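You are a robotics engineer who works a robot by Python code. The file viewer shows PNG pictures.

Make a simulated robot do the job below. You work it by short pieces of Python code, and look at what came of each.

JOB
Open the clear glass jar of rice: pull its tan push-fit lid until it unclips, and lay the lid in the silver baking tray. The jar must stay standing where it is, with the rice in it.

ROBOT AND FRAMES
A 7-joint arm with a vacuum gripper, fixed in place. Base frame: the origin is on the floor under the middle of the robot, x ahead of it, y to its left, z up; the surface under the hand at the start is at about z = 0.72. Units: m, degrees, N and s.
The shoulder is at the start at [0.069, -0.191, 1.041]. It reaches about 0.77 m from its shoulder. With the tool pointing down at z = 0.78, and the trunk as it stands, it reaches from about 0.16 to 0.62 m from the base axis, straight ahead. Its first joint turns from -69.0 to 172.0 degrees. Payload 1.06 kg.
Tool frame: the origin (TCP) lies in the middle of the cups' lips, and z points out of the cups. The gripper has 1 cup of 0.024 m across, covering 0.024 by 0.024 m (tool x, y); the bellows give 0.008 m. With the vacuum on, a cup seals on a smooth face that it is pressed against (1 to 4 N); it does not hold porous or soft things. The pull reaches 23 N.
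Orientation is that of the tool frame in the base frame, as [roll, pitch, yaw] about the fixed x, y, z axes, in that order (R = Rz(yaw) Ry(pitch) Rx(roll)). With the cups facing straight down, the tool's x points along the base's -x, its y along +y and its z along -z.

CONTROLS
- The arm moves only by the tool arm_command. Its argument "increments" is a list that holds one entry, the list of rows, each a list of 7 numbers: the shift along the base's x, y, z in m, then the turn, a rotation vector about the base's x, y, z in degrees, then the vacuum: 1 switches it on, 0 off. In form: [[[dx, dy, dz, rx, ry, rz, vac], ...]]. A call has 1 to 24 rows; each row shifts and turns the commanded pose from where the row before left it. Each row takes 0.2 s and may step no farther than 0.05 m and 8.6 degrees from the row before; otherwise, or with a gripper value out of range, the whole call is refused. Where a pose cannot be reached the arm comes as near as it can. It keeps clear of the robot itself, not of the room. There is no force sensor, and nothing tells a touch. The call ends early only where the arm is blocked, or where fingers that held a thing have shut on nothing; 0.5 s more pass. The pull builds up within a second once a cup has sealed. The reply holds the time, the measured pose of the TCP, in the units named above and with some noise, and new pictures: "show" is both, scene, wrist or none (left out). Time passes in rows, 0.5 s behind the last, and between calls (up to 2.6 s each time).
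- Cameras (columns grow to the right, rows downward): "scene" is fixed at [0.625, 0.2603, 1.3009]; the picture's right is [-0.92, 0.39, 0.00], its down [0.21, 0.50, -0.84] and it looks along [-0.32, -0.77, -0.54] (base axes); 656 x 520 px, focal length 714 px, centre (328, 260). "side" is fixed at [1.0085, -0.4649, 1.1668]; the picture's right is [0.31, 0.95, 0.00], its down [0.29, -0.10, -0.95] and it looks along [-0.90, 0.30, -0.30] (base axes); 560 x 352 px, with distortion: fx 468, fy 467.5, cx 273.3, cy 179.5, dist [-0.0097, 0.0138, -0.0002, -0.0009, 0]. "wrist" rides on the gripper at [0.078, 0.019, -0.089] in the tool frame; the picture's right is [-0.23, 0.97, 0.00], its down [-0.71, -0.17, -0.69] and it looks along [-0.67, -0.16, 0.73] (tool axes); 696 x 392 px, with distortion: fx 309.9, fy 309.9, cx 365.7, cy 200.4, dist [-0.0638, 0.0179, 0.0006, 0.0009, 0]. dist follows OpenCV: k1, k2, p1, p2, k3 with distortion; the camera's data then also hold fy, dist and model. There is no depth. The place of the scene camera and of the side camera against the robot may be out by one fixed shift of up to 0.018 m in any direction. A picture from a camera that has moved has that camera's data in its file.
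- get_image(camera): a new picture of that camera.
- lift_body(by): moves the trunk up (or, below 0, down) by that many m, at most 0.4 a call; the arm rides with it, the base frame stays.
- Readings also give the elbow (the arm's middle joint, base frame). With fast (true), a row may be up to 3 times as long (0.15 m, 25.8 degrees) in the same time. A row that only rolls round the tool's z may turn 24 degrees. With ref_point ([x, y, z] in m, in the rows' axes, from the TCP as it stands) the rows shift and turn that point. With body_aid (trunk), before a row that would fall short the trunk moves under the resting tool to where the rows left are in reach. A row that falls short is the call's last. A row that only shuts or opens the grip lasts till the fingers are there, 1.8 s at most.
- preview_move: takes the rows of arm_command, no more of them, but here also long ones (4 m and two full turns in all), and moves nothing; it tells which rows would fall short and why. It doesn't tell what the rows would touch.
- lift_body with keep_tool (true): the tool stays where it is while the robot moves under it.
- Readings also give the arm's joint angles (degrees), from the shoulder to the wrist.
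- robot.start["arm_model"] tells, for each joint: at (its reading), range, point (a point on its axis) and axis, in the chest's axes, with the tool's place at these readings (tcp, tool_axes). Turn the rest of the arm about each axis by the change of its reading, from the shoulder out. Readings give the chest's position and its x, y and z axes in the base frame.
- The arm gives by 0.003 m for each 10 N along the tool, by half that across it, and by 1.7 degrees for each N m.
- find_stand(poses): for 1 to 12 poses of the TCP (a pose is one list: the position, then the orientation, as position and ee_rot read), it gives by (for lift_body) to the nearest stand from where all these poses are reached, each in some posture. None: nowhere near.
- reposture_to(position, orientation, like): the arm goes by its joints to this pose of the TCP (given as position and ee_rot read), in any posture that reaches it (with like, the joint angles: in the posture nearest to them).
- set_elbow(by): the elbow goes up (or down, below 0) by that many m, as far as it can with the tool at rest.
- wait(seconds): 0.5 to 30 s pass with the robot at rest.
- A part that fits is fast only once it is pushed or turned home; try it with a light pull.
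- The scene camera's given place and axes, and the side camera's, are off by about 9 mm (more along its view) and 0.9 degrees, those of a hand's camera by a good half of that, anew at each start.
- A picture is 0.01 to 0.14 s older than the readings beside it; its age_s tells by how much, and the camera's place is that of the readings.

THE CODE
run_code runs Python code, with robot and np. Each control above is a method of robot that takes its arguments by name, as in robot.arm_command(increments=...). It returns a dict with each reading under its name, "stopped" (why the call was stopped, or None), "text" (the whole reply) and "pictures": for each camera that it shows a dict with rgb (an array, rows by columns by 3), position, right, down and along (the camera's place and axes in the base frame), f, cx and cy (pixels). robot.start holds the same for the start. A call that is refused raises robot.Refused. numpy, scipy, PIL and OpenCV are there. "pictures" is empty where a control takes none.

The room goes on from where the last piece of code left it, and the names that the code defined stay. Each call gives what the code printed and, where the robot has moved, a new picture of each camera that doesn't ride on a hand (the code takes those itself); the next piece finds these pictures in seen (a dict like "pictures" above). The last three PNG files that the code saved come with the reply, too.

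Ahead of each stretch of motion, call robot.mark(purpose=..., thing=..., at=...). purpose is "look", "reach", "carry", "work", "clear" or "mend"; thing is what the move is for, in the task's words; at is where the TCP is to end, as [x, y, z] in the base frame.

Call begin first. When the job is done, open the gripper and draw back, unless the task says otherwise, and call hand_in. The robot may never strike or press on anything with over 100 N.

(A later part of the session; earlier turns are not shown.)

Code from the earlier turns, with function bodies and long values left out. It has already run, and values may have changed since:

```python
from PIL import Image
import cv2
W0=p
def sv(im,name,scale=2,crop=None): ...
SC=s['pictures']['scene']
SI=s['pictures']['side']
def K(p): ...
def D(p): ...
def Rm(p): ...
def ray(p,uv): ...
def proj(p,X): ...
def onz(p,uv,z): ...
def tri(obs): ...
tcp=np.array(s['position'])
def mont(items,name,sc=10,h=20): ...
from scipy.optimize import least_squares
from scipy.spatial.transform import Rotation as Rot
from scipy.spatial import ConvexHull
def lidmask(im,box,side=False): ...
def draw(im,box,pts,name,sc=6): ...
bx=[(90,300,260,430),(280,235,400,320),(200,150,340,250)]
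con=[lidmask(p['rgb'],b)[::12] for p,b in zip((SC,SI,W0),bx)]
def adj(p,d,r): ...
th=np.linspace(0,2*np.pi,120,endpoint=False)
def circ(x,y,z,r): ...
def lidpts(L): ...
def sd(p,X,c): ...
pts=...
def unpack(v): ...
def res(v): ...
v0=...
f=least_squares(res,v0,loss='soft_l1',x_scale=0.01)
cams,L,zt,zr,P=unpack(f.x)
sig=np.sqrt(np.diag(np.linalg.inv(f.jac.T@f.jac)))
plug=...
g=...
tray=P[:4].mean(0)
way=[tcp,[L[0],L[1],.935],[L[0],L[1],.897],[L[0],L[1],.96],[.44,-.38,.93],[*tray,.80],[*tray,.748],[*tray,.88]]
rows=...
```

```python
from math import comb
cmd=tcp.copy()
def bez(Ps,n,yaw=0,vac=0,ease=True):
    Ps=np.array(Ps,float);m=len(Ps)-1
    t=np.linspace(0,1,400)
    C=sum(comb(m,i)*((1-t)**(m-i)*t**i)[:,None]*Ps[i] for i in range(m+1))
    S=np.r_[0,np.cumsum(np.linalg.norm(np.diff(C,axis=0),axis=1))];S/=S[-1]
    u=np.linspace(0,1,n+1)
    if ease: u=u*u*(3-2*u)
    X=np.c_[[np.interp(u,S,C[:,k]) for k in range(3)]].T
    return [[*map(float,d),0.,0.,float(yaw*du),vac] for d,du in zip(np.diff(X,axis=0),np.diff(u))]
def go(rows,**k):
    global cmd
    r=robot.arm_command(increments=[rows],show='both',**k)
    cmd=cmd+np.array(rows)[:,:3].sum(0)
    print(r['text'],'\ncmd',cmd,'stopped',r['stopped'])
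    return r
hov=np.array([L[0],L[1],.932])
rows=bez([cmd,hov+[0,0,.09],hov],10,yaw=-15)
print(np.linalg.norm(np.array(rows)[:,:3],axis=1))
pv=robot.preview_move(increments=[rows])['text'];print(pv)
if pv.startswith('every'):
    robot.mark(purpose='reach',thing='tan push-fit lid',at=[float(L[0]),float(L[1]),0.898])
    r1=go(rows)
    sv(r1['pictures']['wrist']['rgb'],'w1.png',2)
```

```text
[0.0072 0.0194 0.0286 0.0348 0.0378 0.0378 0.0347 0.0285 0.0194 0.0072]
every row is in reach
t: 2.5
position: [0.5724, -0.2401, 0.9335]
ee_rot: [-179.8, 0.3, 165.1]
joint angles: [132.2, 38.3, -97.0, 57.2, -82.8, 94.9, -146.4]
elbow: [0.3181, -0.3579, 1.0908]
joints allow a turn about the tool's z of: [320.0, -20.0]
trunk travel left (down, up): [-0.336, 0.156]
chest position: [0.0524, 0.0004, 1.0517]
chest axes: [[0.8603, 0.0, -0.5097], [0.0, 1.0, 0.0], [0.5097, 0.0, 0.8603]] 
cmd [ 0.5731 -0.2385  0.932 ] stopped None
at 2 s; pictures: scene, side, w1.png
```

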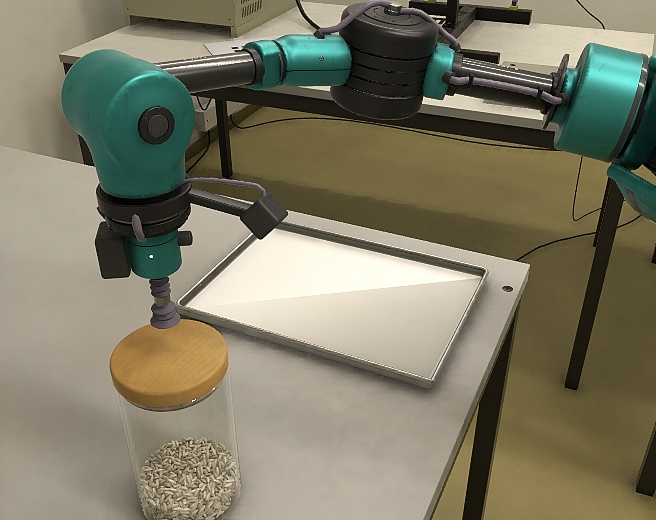

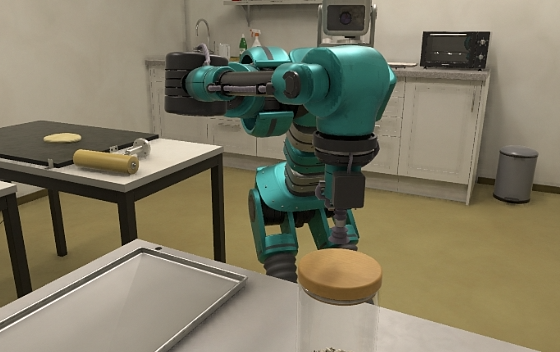

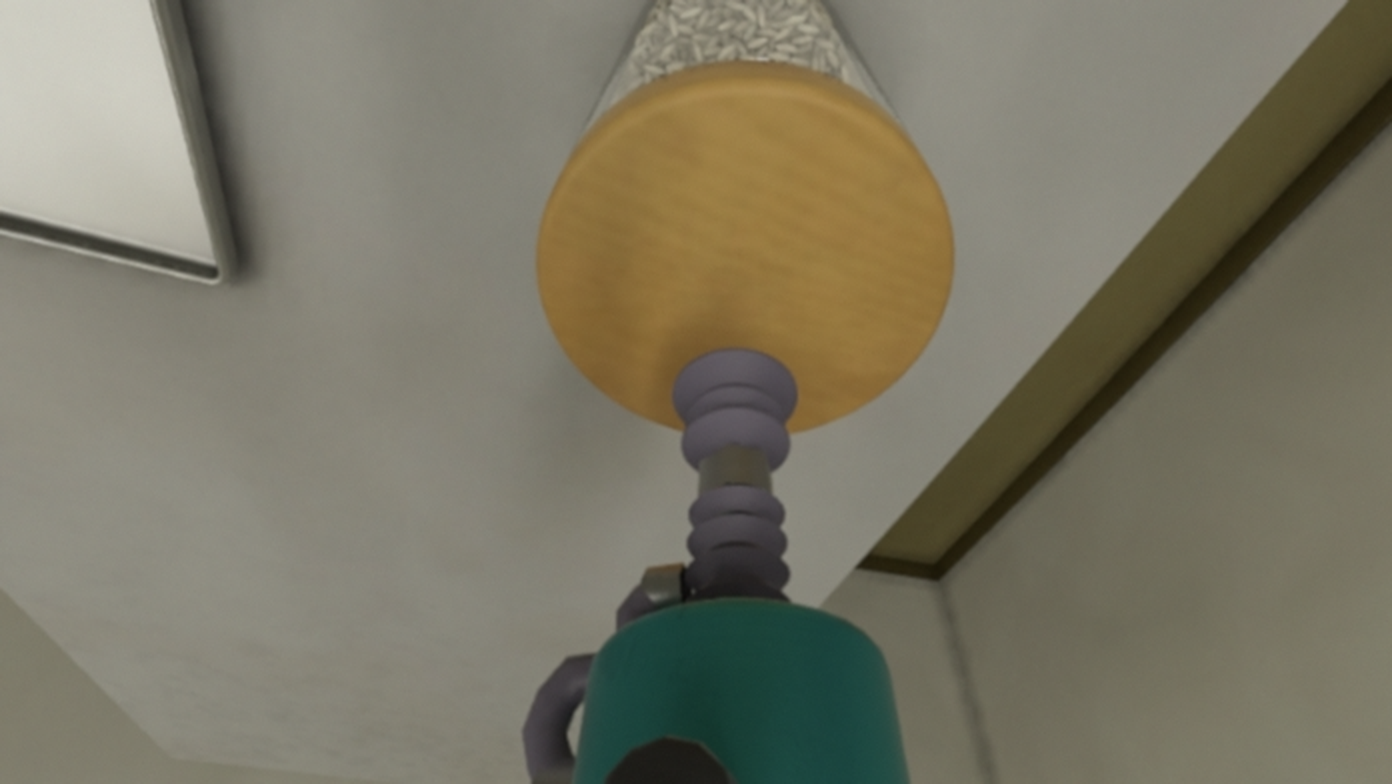

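```python
W1=robot.get_image(camera='wrist')['pictures']['wrist']
print(W1['position'],r1['pictures']['wrist']['position'])
tcp1=np.array(r1['position'])
print(proj(cams[0],tcp1),proj(cams[1],tcp1))
draw(seen['scene']['rgb'],(130,270,200,340),[(proj(cams[0],circ(*tcp1,.0137)),(0,255,255))],'a.png',14)
draw(seen['side']['rgb'],(310,200,370,260),[(proj(cams[1],circ(*tcp1,.012)),(0,255,255))],'b.png',14)
mont([(W1['rgb'],(110,138))],'c.png')
print(np.ptp(proj(cams[0],circ(*tcp,.012)),axis=0),np.ptp(proj(cams[1],circ(*tcp,.012)),axis=0),np.ptp(proj(cams[2],circ(*tcp,.012)),axis=0))
```

```text
[ 0.5014 -0.1992  1.0227] [ 0.5014 -0.1992  1.0227]
[[164.3226 322.0225]] [[339.9145 241.3594]]
[38.442  20.2186] [17.4661  2.7424] [58.6265 43.1623]
at 2 s; pictures: a.png, b.png, c.png
```

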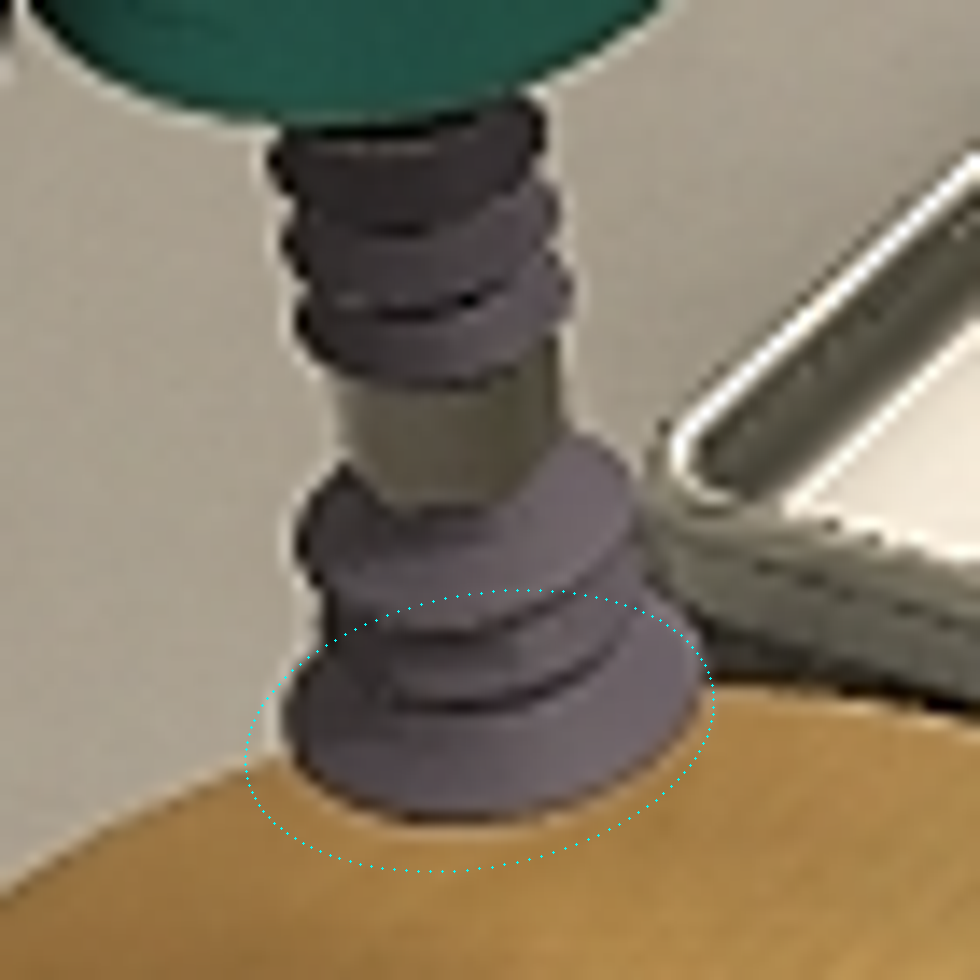

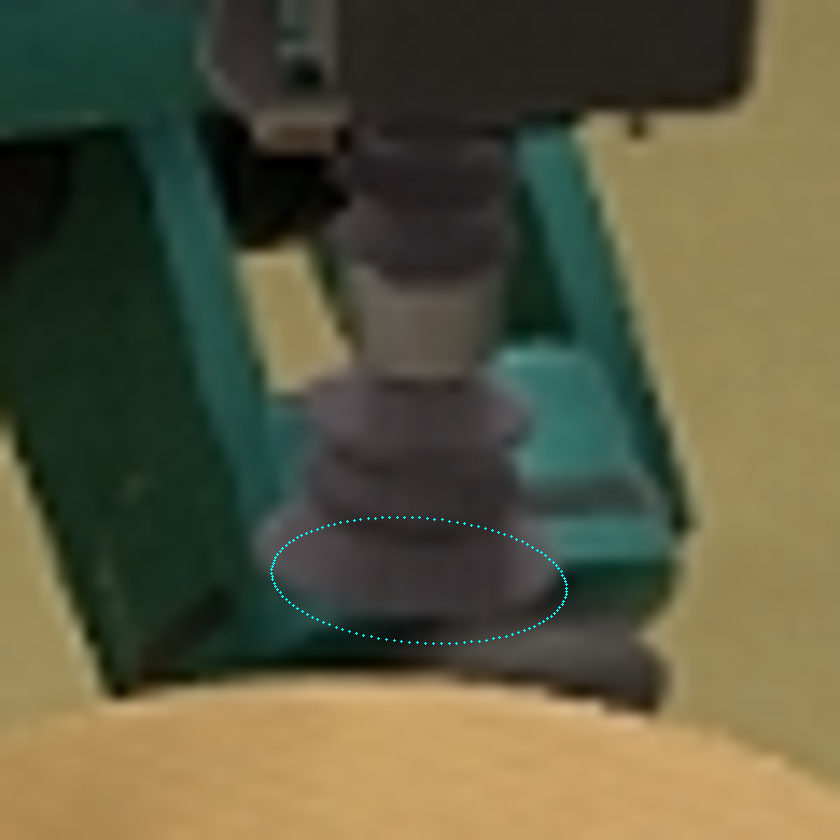

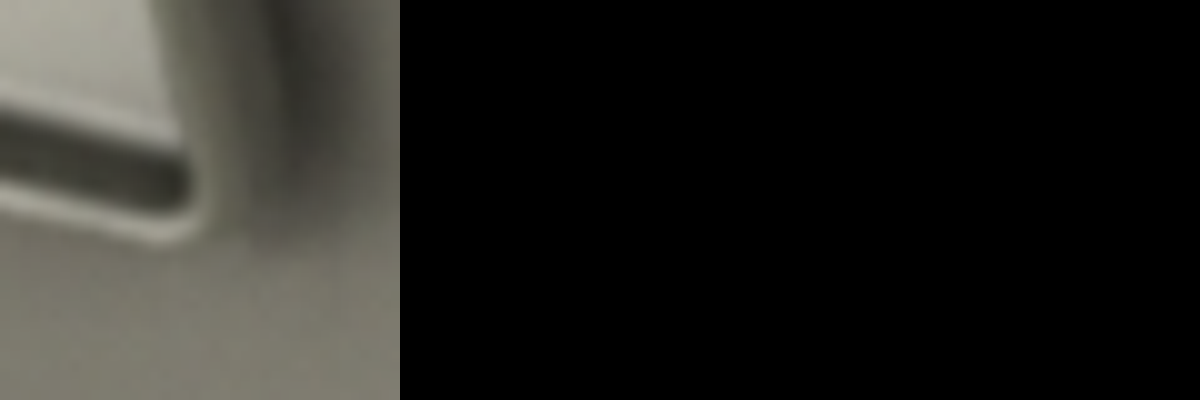

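```python
k=lidmask(W1['rgb'],(250,15,495,235))[::24]
k=k[~((k[:,0]>325)&(k[:,0]<410)&(k[:,1]>160))]
con2=con+[k]
pts['A']=pts['A'][:2]+[(3,(109.8,140.8))]
def wadj(p,v):
    M=Rm(p).T@Rm(W0)
    return adj(p,M@v[15:18],M@v[18:21])
def res2(v):
    cams,L,zt,zr,P=unpack(v); cams.append(wadj(W1,v))
    r=[v[0:3]/0.008,v[3:6]/0.006,v[6:9]/0.009,v[9:12]/0.006,v[12:15]/0.009,v[15:18]/0.003,v[18:21]/0.005,[(zt-0.72)/0.006]]
    for c,uv in zip(cams,[(393,251),(401.1,109.3),(367.6,197)]): r.append((proj(c,tcp+[0,0,.0004])[0]-uv)/1.0)
    for c,uv in zip(cams,[(165.4,319.8),(338.9,239.4)]): r.append((proj(c,tcp1+[0,0,.0004])[0]-uv)/.8)
    for c,k in zip(cams,con2): r.append(sd(c,lidpts(L),k)/2)
    for (n,o),xy in zip(pts.items(),P):
        X=[*xy,zr if n in 'ABCD' else zt]
        for i,uv in o: r.append((proj(cams[i],X)[0]-uv)/0.8)
    return np.concatenate(r)
f=least_squares(res2,f.x,loss='soft_l1',x_scale=0.01)
cams,L,zt,zr,P=unpack(f.x)
sig=np.sqrt(np.diag(np.linalg.inv(f.jac.T@f.jac)))
print(f.cost,f.x[:21].reshape(-1,3),L,sig[21:28],zt,zr,P,f.fun[22:32],sep='\n')
```

```text
13.676142977670713
[[ 0.0019 -0.0044 -0.0023]
 [-0.002  -0.0035 -0.0012]
 [-0.0083 -0.007   0.0061]
 [ 0.0033  0.0008 -0.0001]
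 [ 0.0032 -0.0032 -0.005 ]
 [-0.0032 -0.0019  0.0012]
 [ 0.004  -0.0042  0.0059]]
[ 0.5745 -0.2372  0.9008  0.0492  0.0154]
[0.0005 0.0005 0.0008 0.0003 0.0007 0.0031 0.0024]
0.7209573790091195
0.7366654722061478
[[ 0.5219 -0.5353]
 [ 0.3346 -0.7044]
 [ 0.0995 -0.4445]
 [ 0.2853 -0.2733]
 [ 0.0191 -0.4503]
 [ 0.0852 -0.411 ]]
[ 0.1477 -0.2429  0.4615 -1.3848  0.0511 -0.0935  0.2273 -0.0093 -0.4269
  0.7609]
at 2 s; pictures: none, as the robot has not moved
```

```python
tgt=np.array([L[0],L[1],0.8968])
d=tgt-tcp1
robot.mark(purpose='reach',thing='tan push-fit lid',at=tgt.tolist())
rows=bez([cmd,cmd+[d[0],d[1],d[2]*.4],cmd+d],6,vac=1)
r2=go(rows)
sv(r2['pictures']['wrist']['rgb'],'w1.png',2)
sv(r2['pictures']['scene']['rgb'],'a.png',4,(70,260,290,520))
sv(r2['pictures']['side']['rgb'],'b.png',6,(270,200,410,352))
```

```text
t: 3.8
position: [0.5764, -0.2342, 0.9012]
ee_rot: [179.9, 0.1, 165.0]
joint angles: [128.5, 38.0, -97.2, 57.3, -83.5, 91.3, -145.9]
elbow: [0.3218, -0.355, 1.0716]
joints allow a turn about the tool's z of: [320.0, -20.0]
trunk travel left (down, up): [-0.336, 0.156]
chest position: [0.0507, 0.0005, 1.052]
chest axes: [[0.8607, -0.0001, -0.5092], [0.0, 1.0, -0.0001], [0.5092, 0.0001, 0.8607]] 
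cmd [ 0.5753 -0.2357  0.8953] stopped None
Traceback (most recent call last):
  File "code11", line 9, in <module>
    sv(r2['pictures']['side']['rgb'],'b.png',6,(270,200,410,352))
       ~~~~~~~~~~~~~~^^^^^^^^
KeyError: 'side'
at 4 s; pictures: scene, side, w1.png, a.png
```

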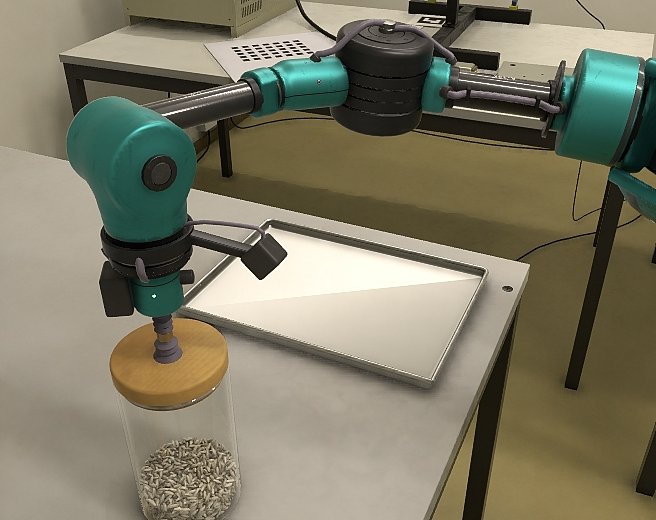

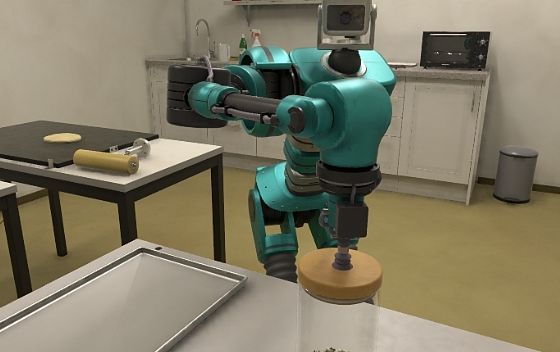

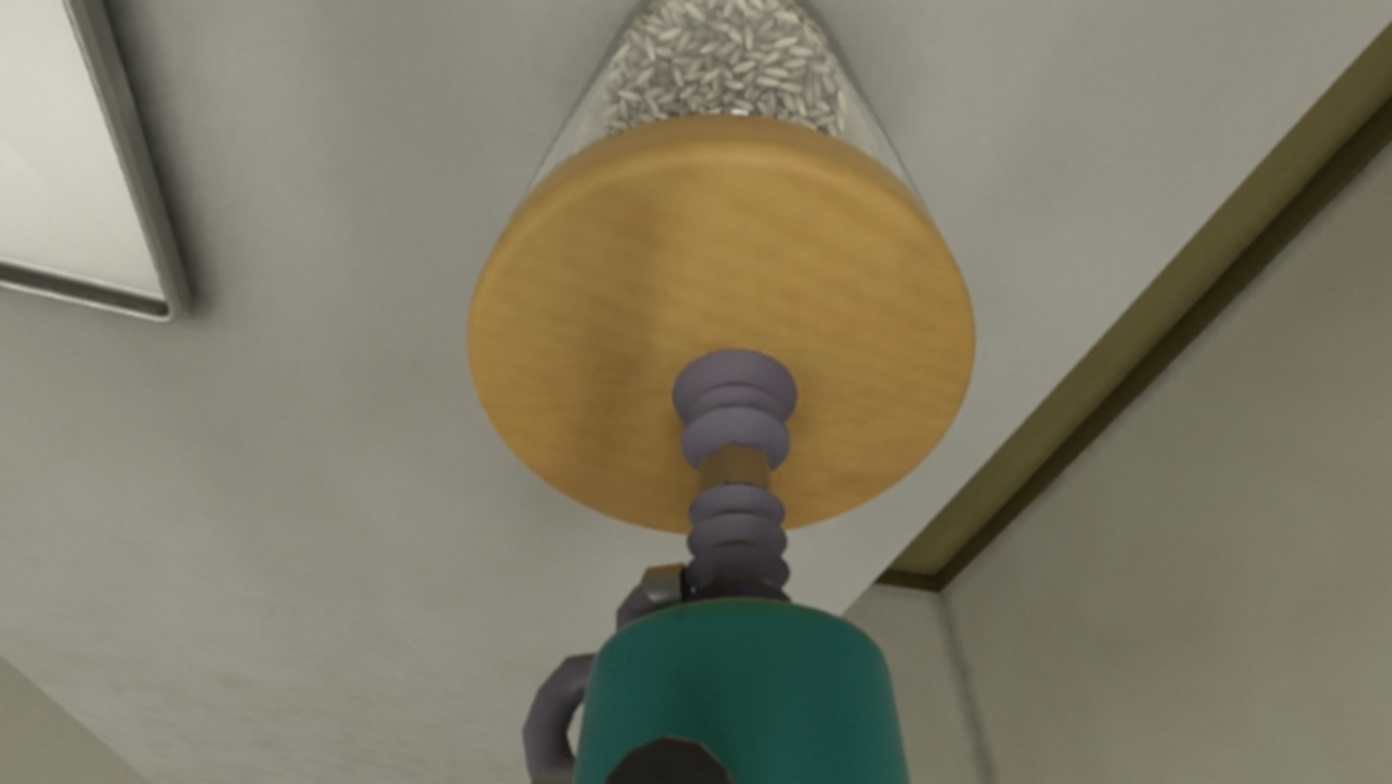

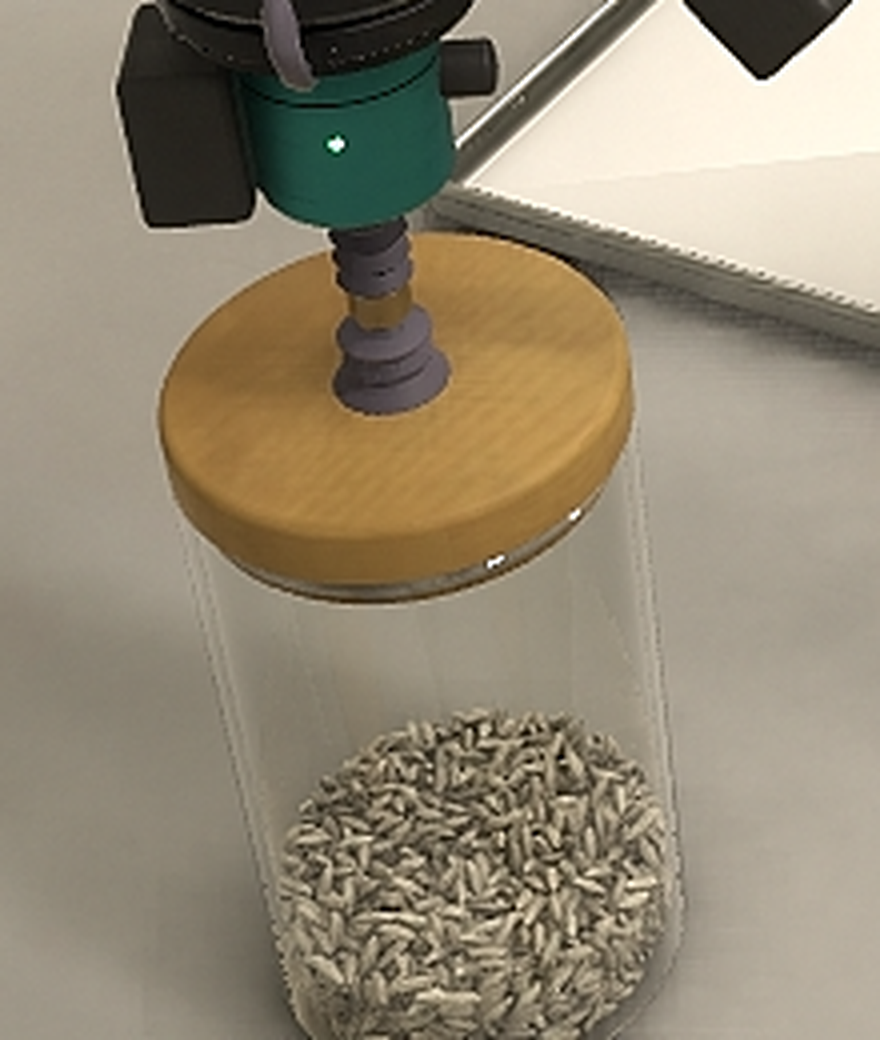

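```python
w=robot.get_image(camera='wrist');W2=w['pictures']['wrist']
print(w['text'],W2['position'],r2['pictures']['wrist']['position'],W2['age_s'],len(rows),np.array(rows))
sv(W2['rgb'],'w1.png',2)
sv(seen['side']['rgb'],'b.png',6,(270,200,410,352))
```

```text
taken [ 0.5042 -0.1954  0.9903] [ 0.5042 -0.1954  0.9903] 0.023 6 [[ 0.0004  0.0005 -0.0027  0.      0.      0.      1.    ]
 [ 0.0007  0.001  -0.0067  0.      0.      0.      1.    ]
 [ 0.0006  0.0008 -0.0088  0.      0.      0.      1.    ]
 [ 0.0003  0.0004 -0.0089  0.      0.      0.      1.    ]
 [ 0.0001  0.0001 -0.0068  0.      0.      0.      1.    ]
 [ 0.      0.     -0.0027  0.      0.      0.      1.    ]]
at 4 s; pictures: w1.png, b.png
```

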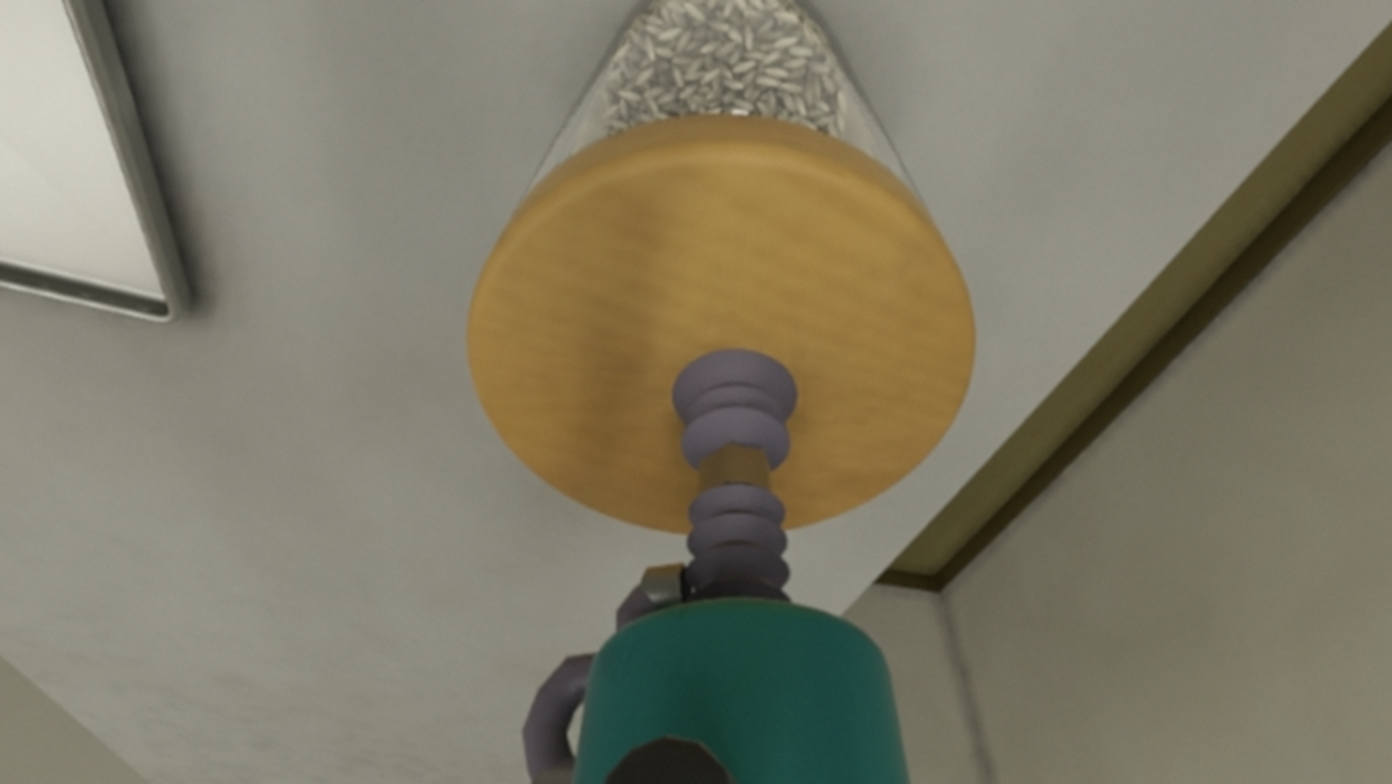

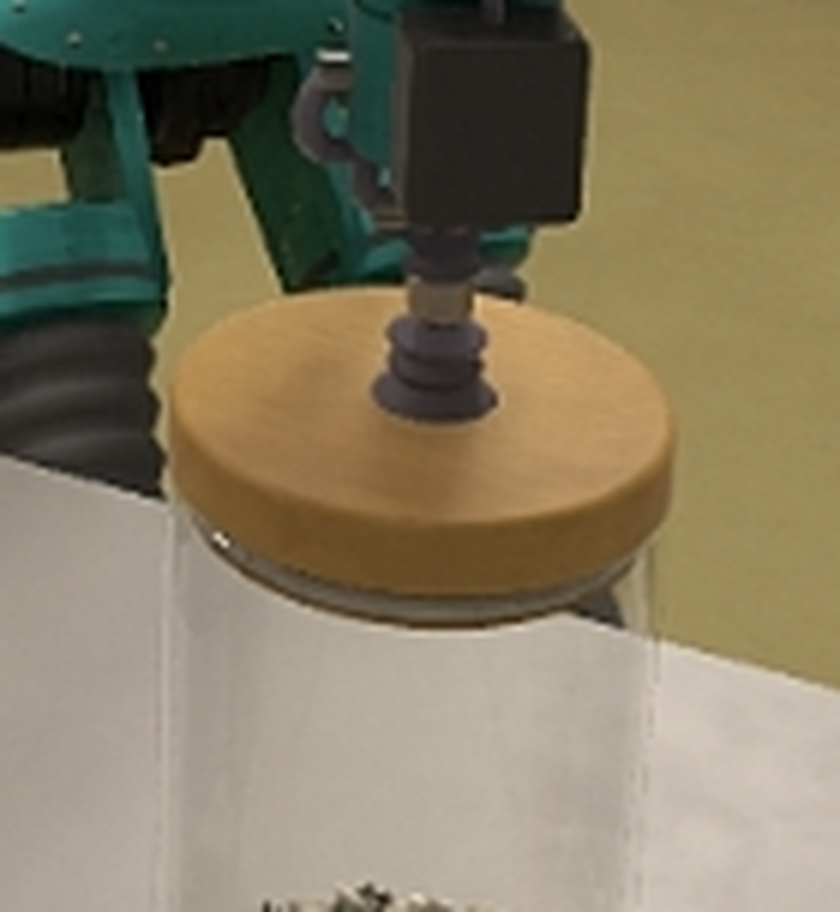

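```python
robot.mark(purpose='work',thing='tan push-fit lid',at=(cmd+[0,0,.021]).tolist())
rows=[[0,0,0,0,0,0,1]]*2+bez([cmd,cmd+[0,0,.021]],6,vac=1)
r3=go(rows)
def views(r):
    sv(r['pictures']['wrist']['rgb'],'w1.png',2)
    sv(r['pictures']['scene']['rgb'],'a.png',4,(70,260,290,520))
    sv(robot.get_image(camera='side')['pictures']['side']['rgb'],'b.png',6,(270,200,410,352))
views(r3)
```

```text
t: 5.6
position: [0.5759, -0.234, 0.9182]
ee_rot: [-179.9, 0.0, 165.0]
joint angles: [130.2, 37.6, -96.7, 56.5, -83.3, 93.5, -146.3]
elbow: [0.321, -0.353, 1.081]
joints allow a turn about the tool's z of: [320.0, -20.0]
trunk travel left (down, up): [-0.336, 0.156]
chest position: [0.0519, 0.0003, 1.0509]
chest axes: [[0.8603, 0.0, -0.5098], [0.0, 1.0, 0.0], [0.5098, 0.0, 0.8603]] 
cmd [ 0.5753 -0.2357  0.9163] stopped None
at 6 s; pictures: scene, side, w1.png, a.png, b.png
```

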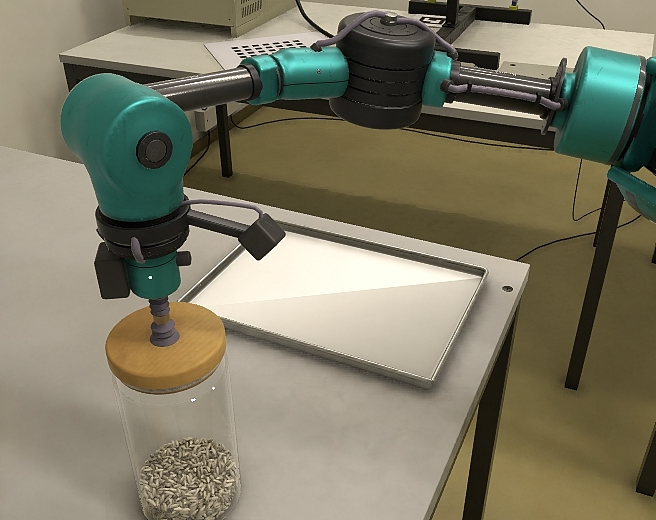

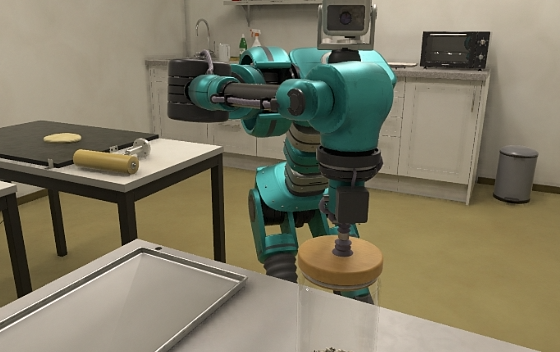

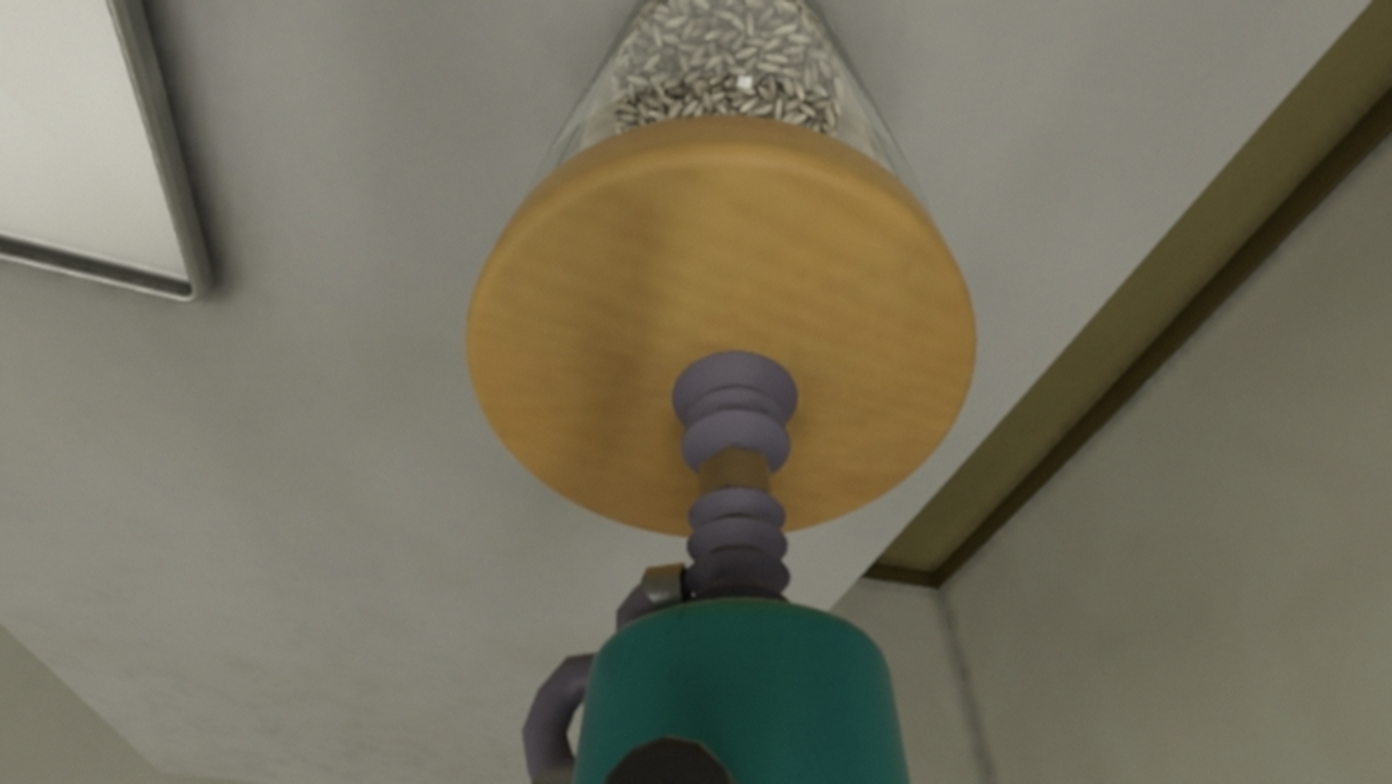

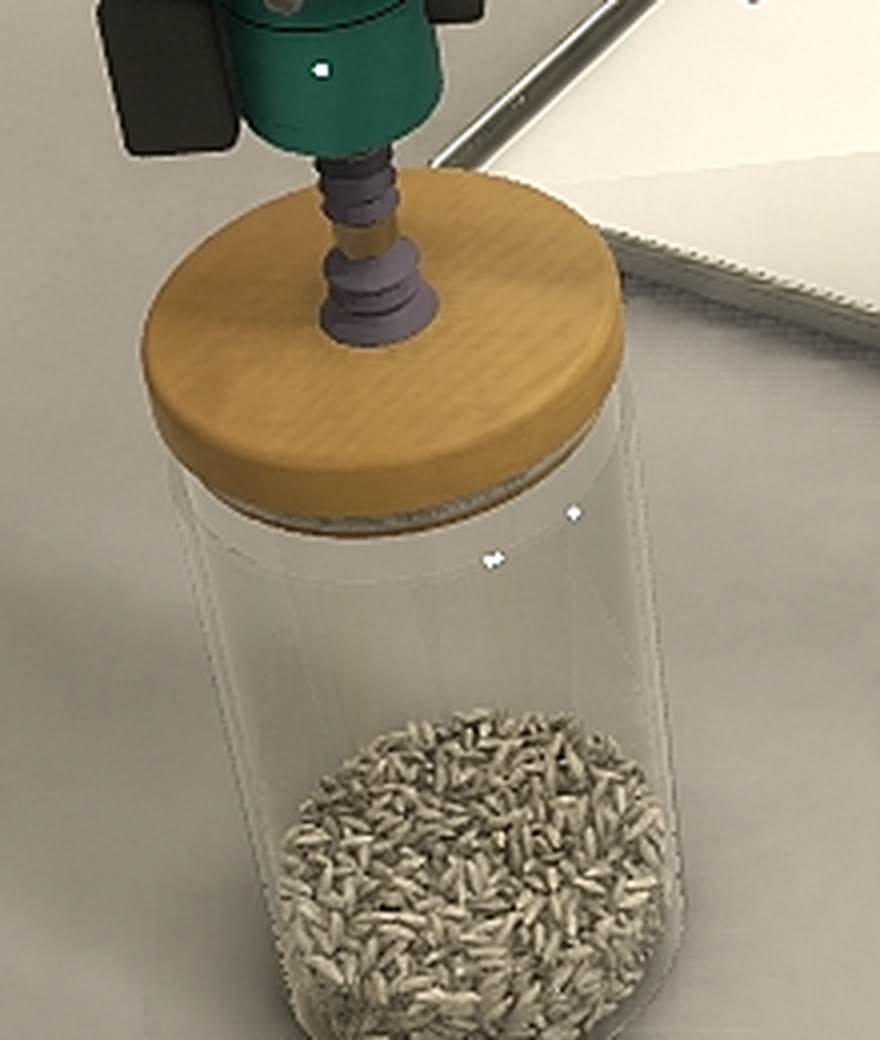

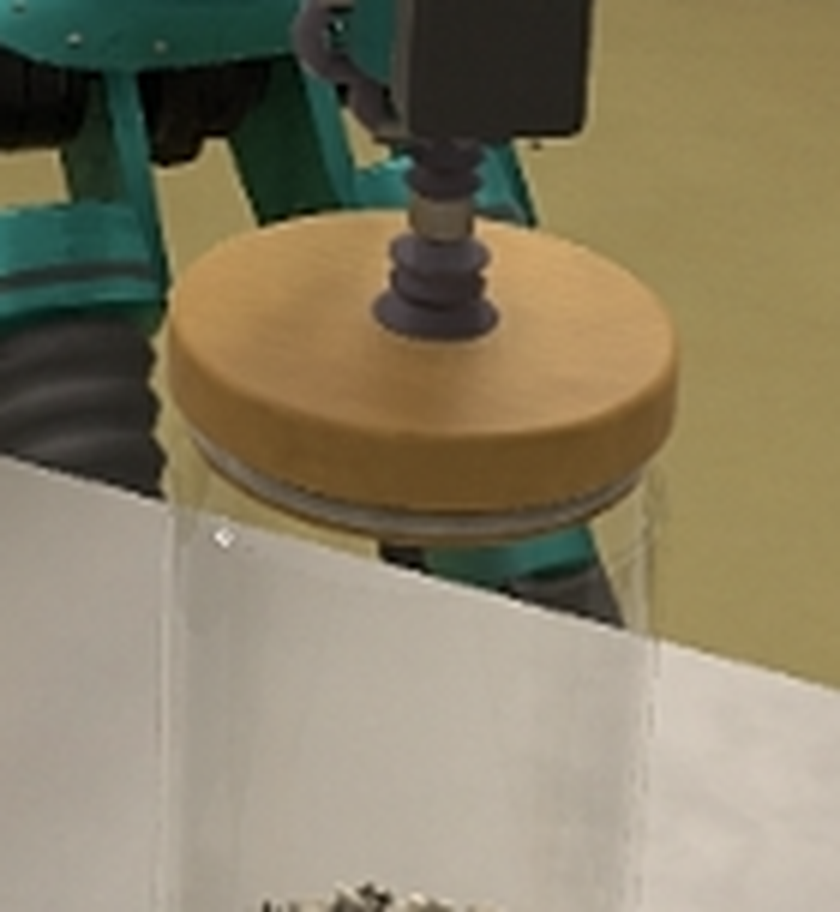

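```python
tray=P[:4].mean(0)
hov=np.array([*tray,.772])
rows=bez([cmd,cmd+[0,0,.075],[.47,-.335,.97],[*tray,.92],hov],17,yaw=-45,vac=1)
X=cmd+np.cumsum(np.array(rows)[:,:3],0)
print(np.c_[X,np.linalg.norm(X[:,:2]-L[:2],axis=1),np.linalg.norm(np.array(rows)[:,:3],axis=1)])
pv=robot.preview_move(increments=[rows+[[0,0,-.03,0,0,0,1],[0,0,.13,0,0,0,0]]])['text'];print(pv)
if pv.startswith('every'):
    robot.mark(purpose='carry',thing='tan push-fit lid',at=[*map(float,tray),0.748])
    r4=go(rows)
    sv(r4['pictures']['wrist']['rgb'],'w1.png',2)
    sv(r4['pictures']['scene']['rgb'],'a.png',6,(260,210,430,340))
    sv(robot.get_image(camera='side')['pictures']['side']['rgb'],'b.png',6,(30,220,200,352))
```

```text
[[ 0.5751 -0.2358  0.921   0.0015  0.0048]
 [ 0.5725 -0.2383  0.934   0.0023  0.0134]
 [ 0.562  -0.2482  0.949   0.0166  0.0208]
 [ 0.5433 -0.2659  0.958   0.0424  0.0273]
 [ 0.5198 -0.2884  0.9606  0.075   0.0327]
 [ 0.4932 -0.3137  0.958   0.1116  0.0368]
 [ 0.465  -0.3407  0.9511  0.1507  0.0397]
 [ 0.4361 -0.3684  0.9403  0.1907  0.0414]
 [ 0.4076 -0.3957  0.9259  0.2302  0.042 ]
 [ 0.3807 -0.4216  0.9078  0.2675  0.0414]
 [ 0.3567 -0.4446  0.8863  0.3008  0.0397]
 [ 0.337  -0.4636  0.8617  0.3281  0.0367]
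 [ 0.3229 -0.4772  0.8356  0.3477  0.0327]
 [ 0.3147 -0.4851  0.8107  0.3591  0.0274]
 [ 0.3113 -0.4885  0.7902  0.3639  0.021 ]
 [ 0.3104 -0.4893  0.7768  0.3651  0.0135]
 [ 0.3103 -0.4894  0.772   0.3652  0.0048]]
every row is in reach
t: 9.3
position: [0.3106, -0.4893, 0.7723]
ee_rot: [179.8, 0.0, 120.1]
joint angles: [123.0, 101.0, -107.8, 94.7, -91.7, 74.4, -126.1]
elbow: [0.0399, -0.4952, 1.0298]
joints allow a turn about the tool's z of: [290.0, -40.0]
trunk travel left (down, up): [-0.336, 0.156]
chest position: [0.053, -0.0, 1.0509]
chest axes: [[0.8596, 0.0, -0.511], [0.0, 1.0, 0.0], [0.511, 0.0, 0.8596]] 
cmd [ 0.3103 -0.4894  0.772 ] stopped None
at 9 s; pictures: scene, side, w1.png, a.png, b.png
```

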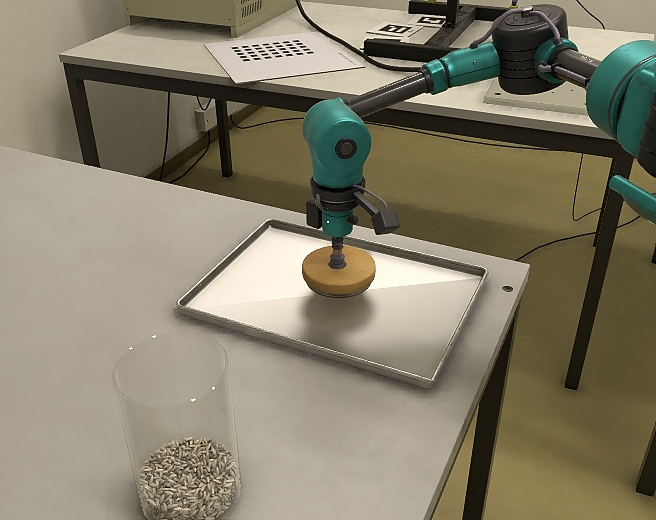

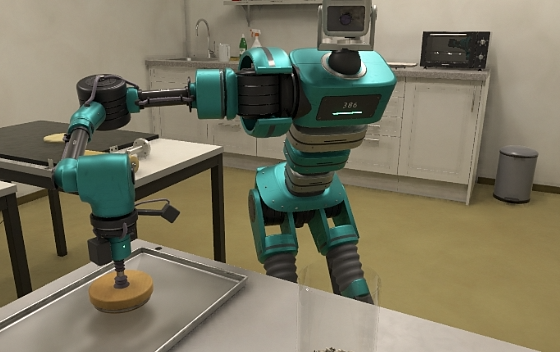

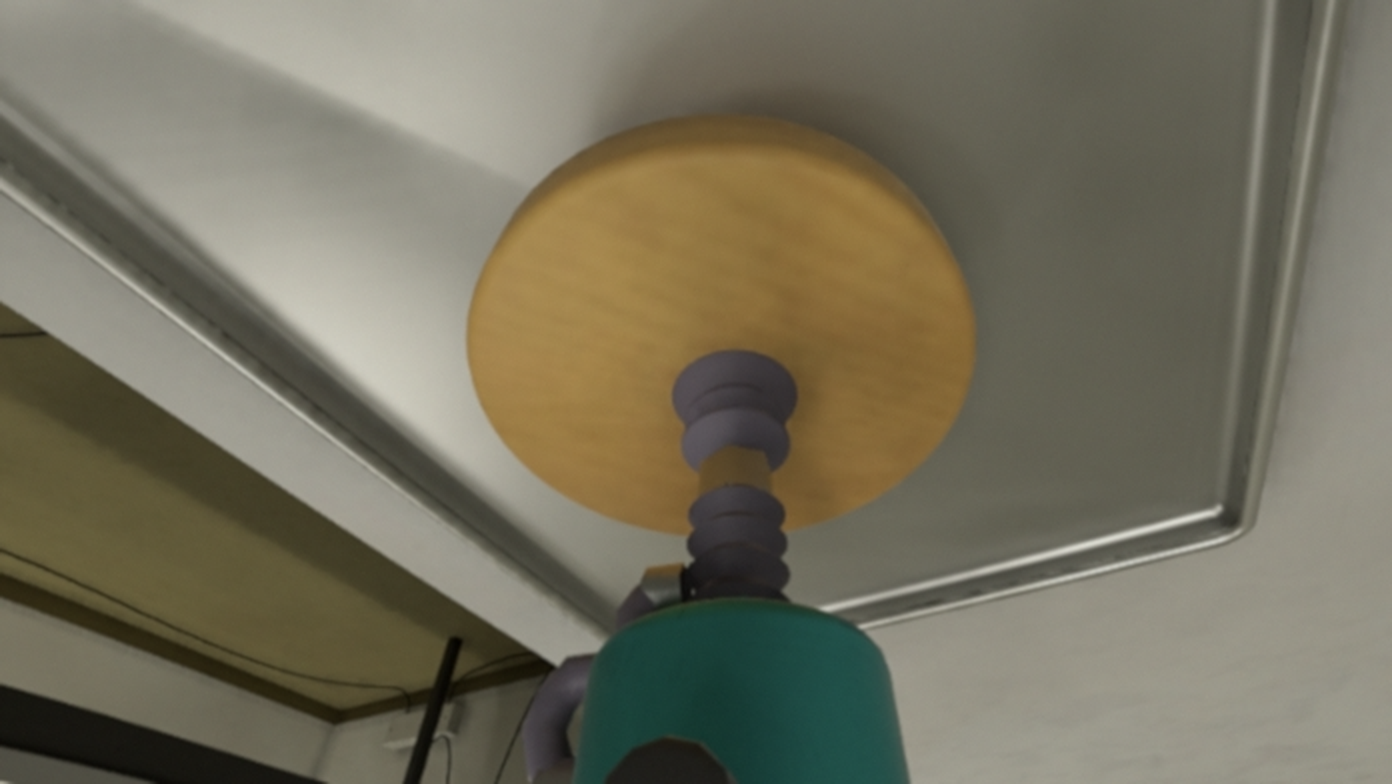

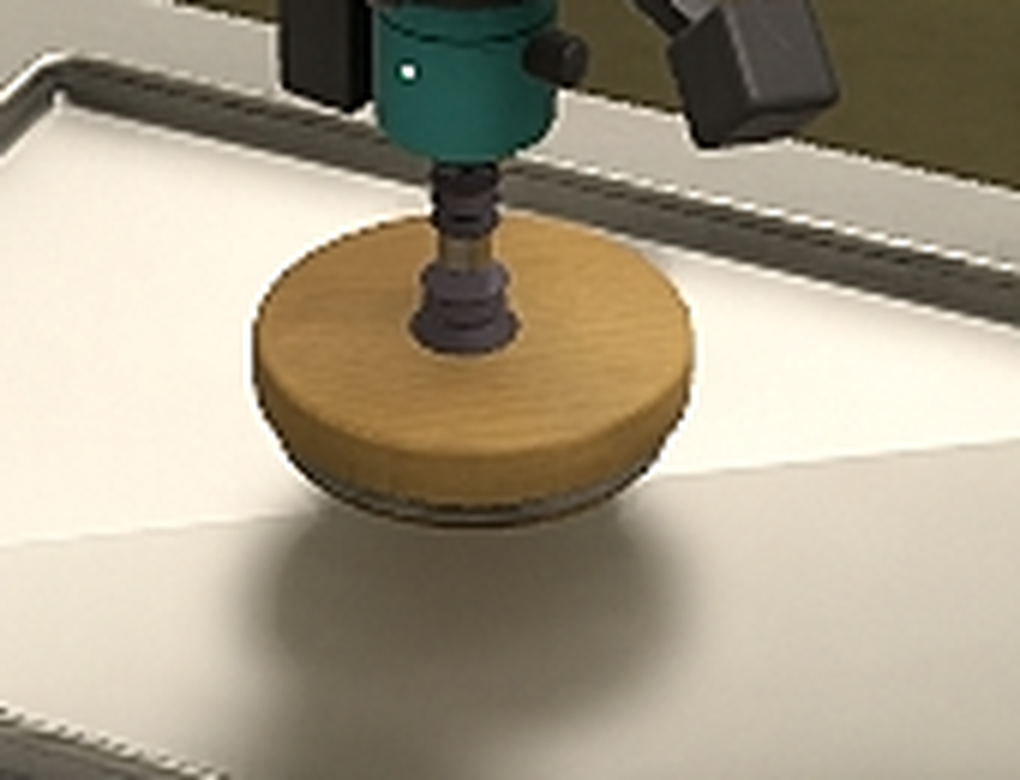

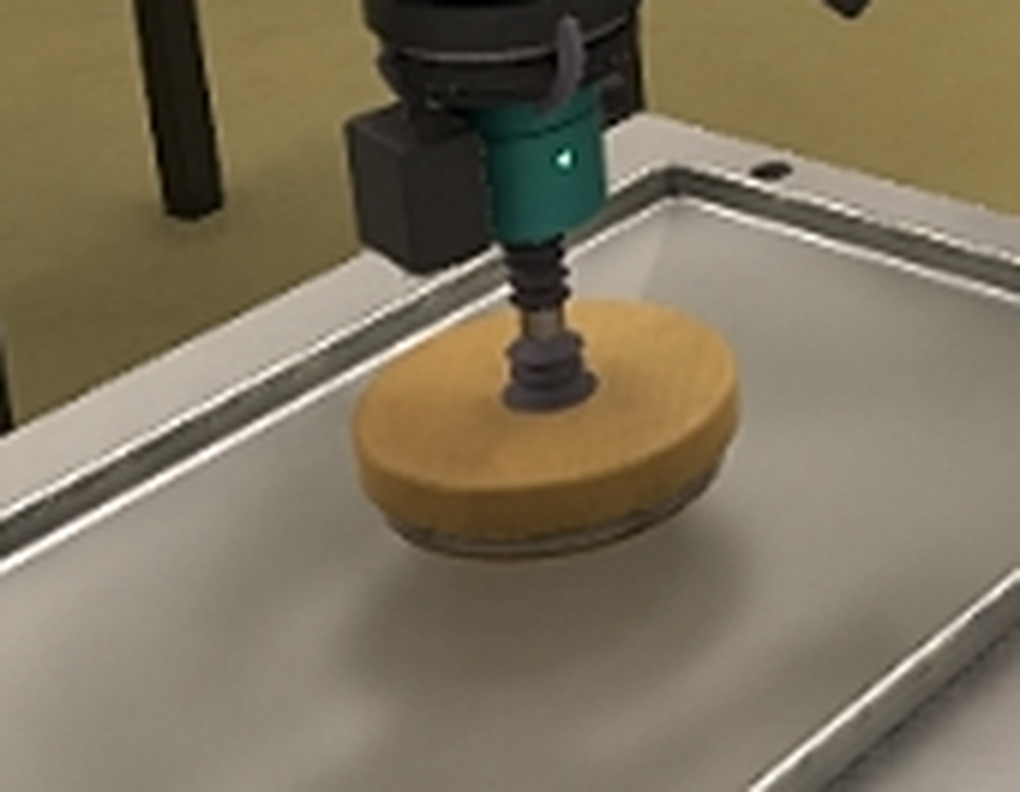

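```python
tcp4=np.array(r4['position']);W4=r4['pictures']['wrist']
def res3(v):
    cams,L,zt,zr,P=unpack(v)
    r=[res2(v)]
    for c,uv in zip(cams,[(260+465/6,210+324/6),(30+550/6,220+389/6)]): r.append((proj(c,tcp4+[0,0,.0006])[0]-uv)/.6)
    r.append((proj(wadj(W4,v),[*P[0],zr])[0]-(622,267))/1.5)
    r.append((proj(wadj(W2,v),[*P[0],zr])[0]-(85.5,159.5))/1.0)
    return np.concatenate(r)
f=least_squares(res3,f.x,loss='soft_l1',x_scale=0.01)
cams,L,zt,zr,P=unpack(f.x)
sig=np.sqrt(np.diag(np.linalg.inv(f.jac.T@f.jac)))
print(f.cost,L,sig[21:28],zt,zr,P,f.fun[-8:],sep='\n')
g=least_squares(lambda v:np.concatenate([sd(cams[i],circ(L[0],L[1],L[2]-v[0],v[1]),k) for i,k in plug]),[.028,.044],x_scale=.01)
print(g.x,g.fun)
```

```text
16.481765437859647
[ 0.5748 -0.2374  0.9005  0.0492  0.0156]
[0.0005 0.0005 0.0007 0.0003 0.0006 0.0017 0.001 ]
0.7193044182664458
0.7358293045230665
[[ 0.5222 -0.5368]
 [ 0.3346 -0.706 ]
 [ 0.0985 -0.4466]
 [ 0.2848 -0.2743]
 [ 0.0171 -0.4531]
 [ 0.0835 -0.4135]]
[ 0.3481  0.4859 -0.5803  0.404  -0.2612 -0.1427  1.7929 -0.9782]
[0.0241 0.0455] [ 0.3536 -0.0185 -0.0572  0.0881  0.3129  0.1213 -0.26   -0.3791  0.1311
  0.1725  0.1952  0.0755 -0.0221 -0.0429 -0.3805 -0.3378]
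at 9 s; pictures: none, as the robot has not moved
```

```python
tgt=np.array([cmd[0],cmd[1],.7440])
robot.mark(purpose='carry',thing='tan push-fit lid',at=tgt.tolist())
r5=go(bez([cmd,tgt],6,vac=1))
sv(r5['pictures']['wrist']['rgb'],'w1.png',2)
sv(r5['pictures']['scene']['rgb'],'a.png',6,(260,210,430,340))
sv(robot.get_image(camera='side')['pictures']['side']['rgb'],'b.png',6,(30,220,200,352))
```

```text
t: 10.7
position: [0.3099, -0.4886, 0.7485]
ee_rot: [179.7, 0.1, 120.1]
joint angles: [120.5, 99.3, -110.5, 93.3, -91.1, 69.0, -126.0]
elbow: [0.0479, -0.4917, 1.0293]
joints allow a turn about the tool's z of: [290.0, -40.0]
trunk travel left (down, up): [-0.335, 0.157]
chest position: [0.0526, 0.0003, 1.051]
chest axes: [[0.8598, -0.0002, -0.5106], [0.0, 1.0, -0.0003], [0.5106, 0.0002, 0.8598]] 
cmd [ 0.3103 -0.4894  0.744 ] stopped None
at 11 s; pictures: scene, side, w1.png, a.png, b.png
```

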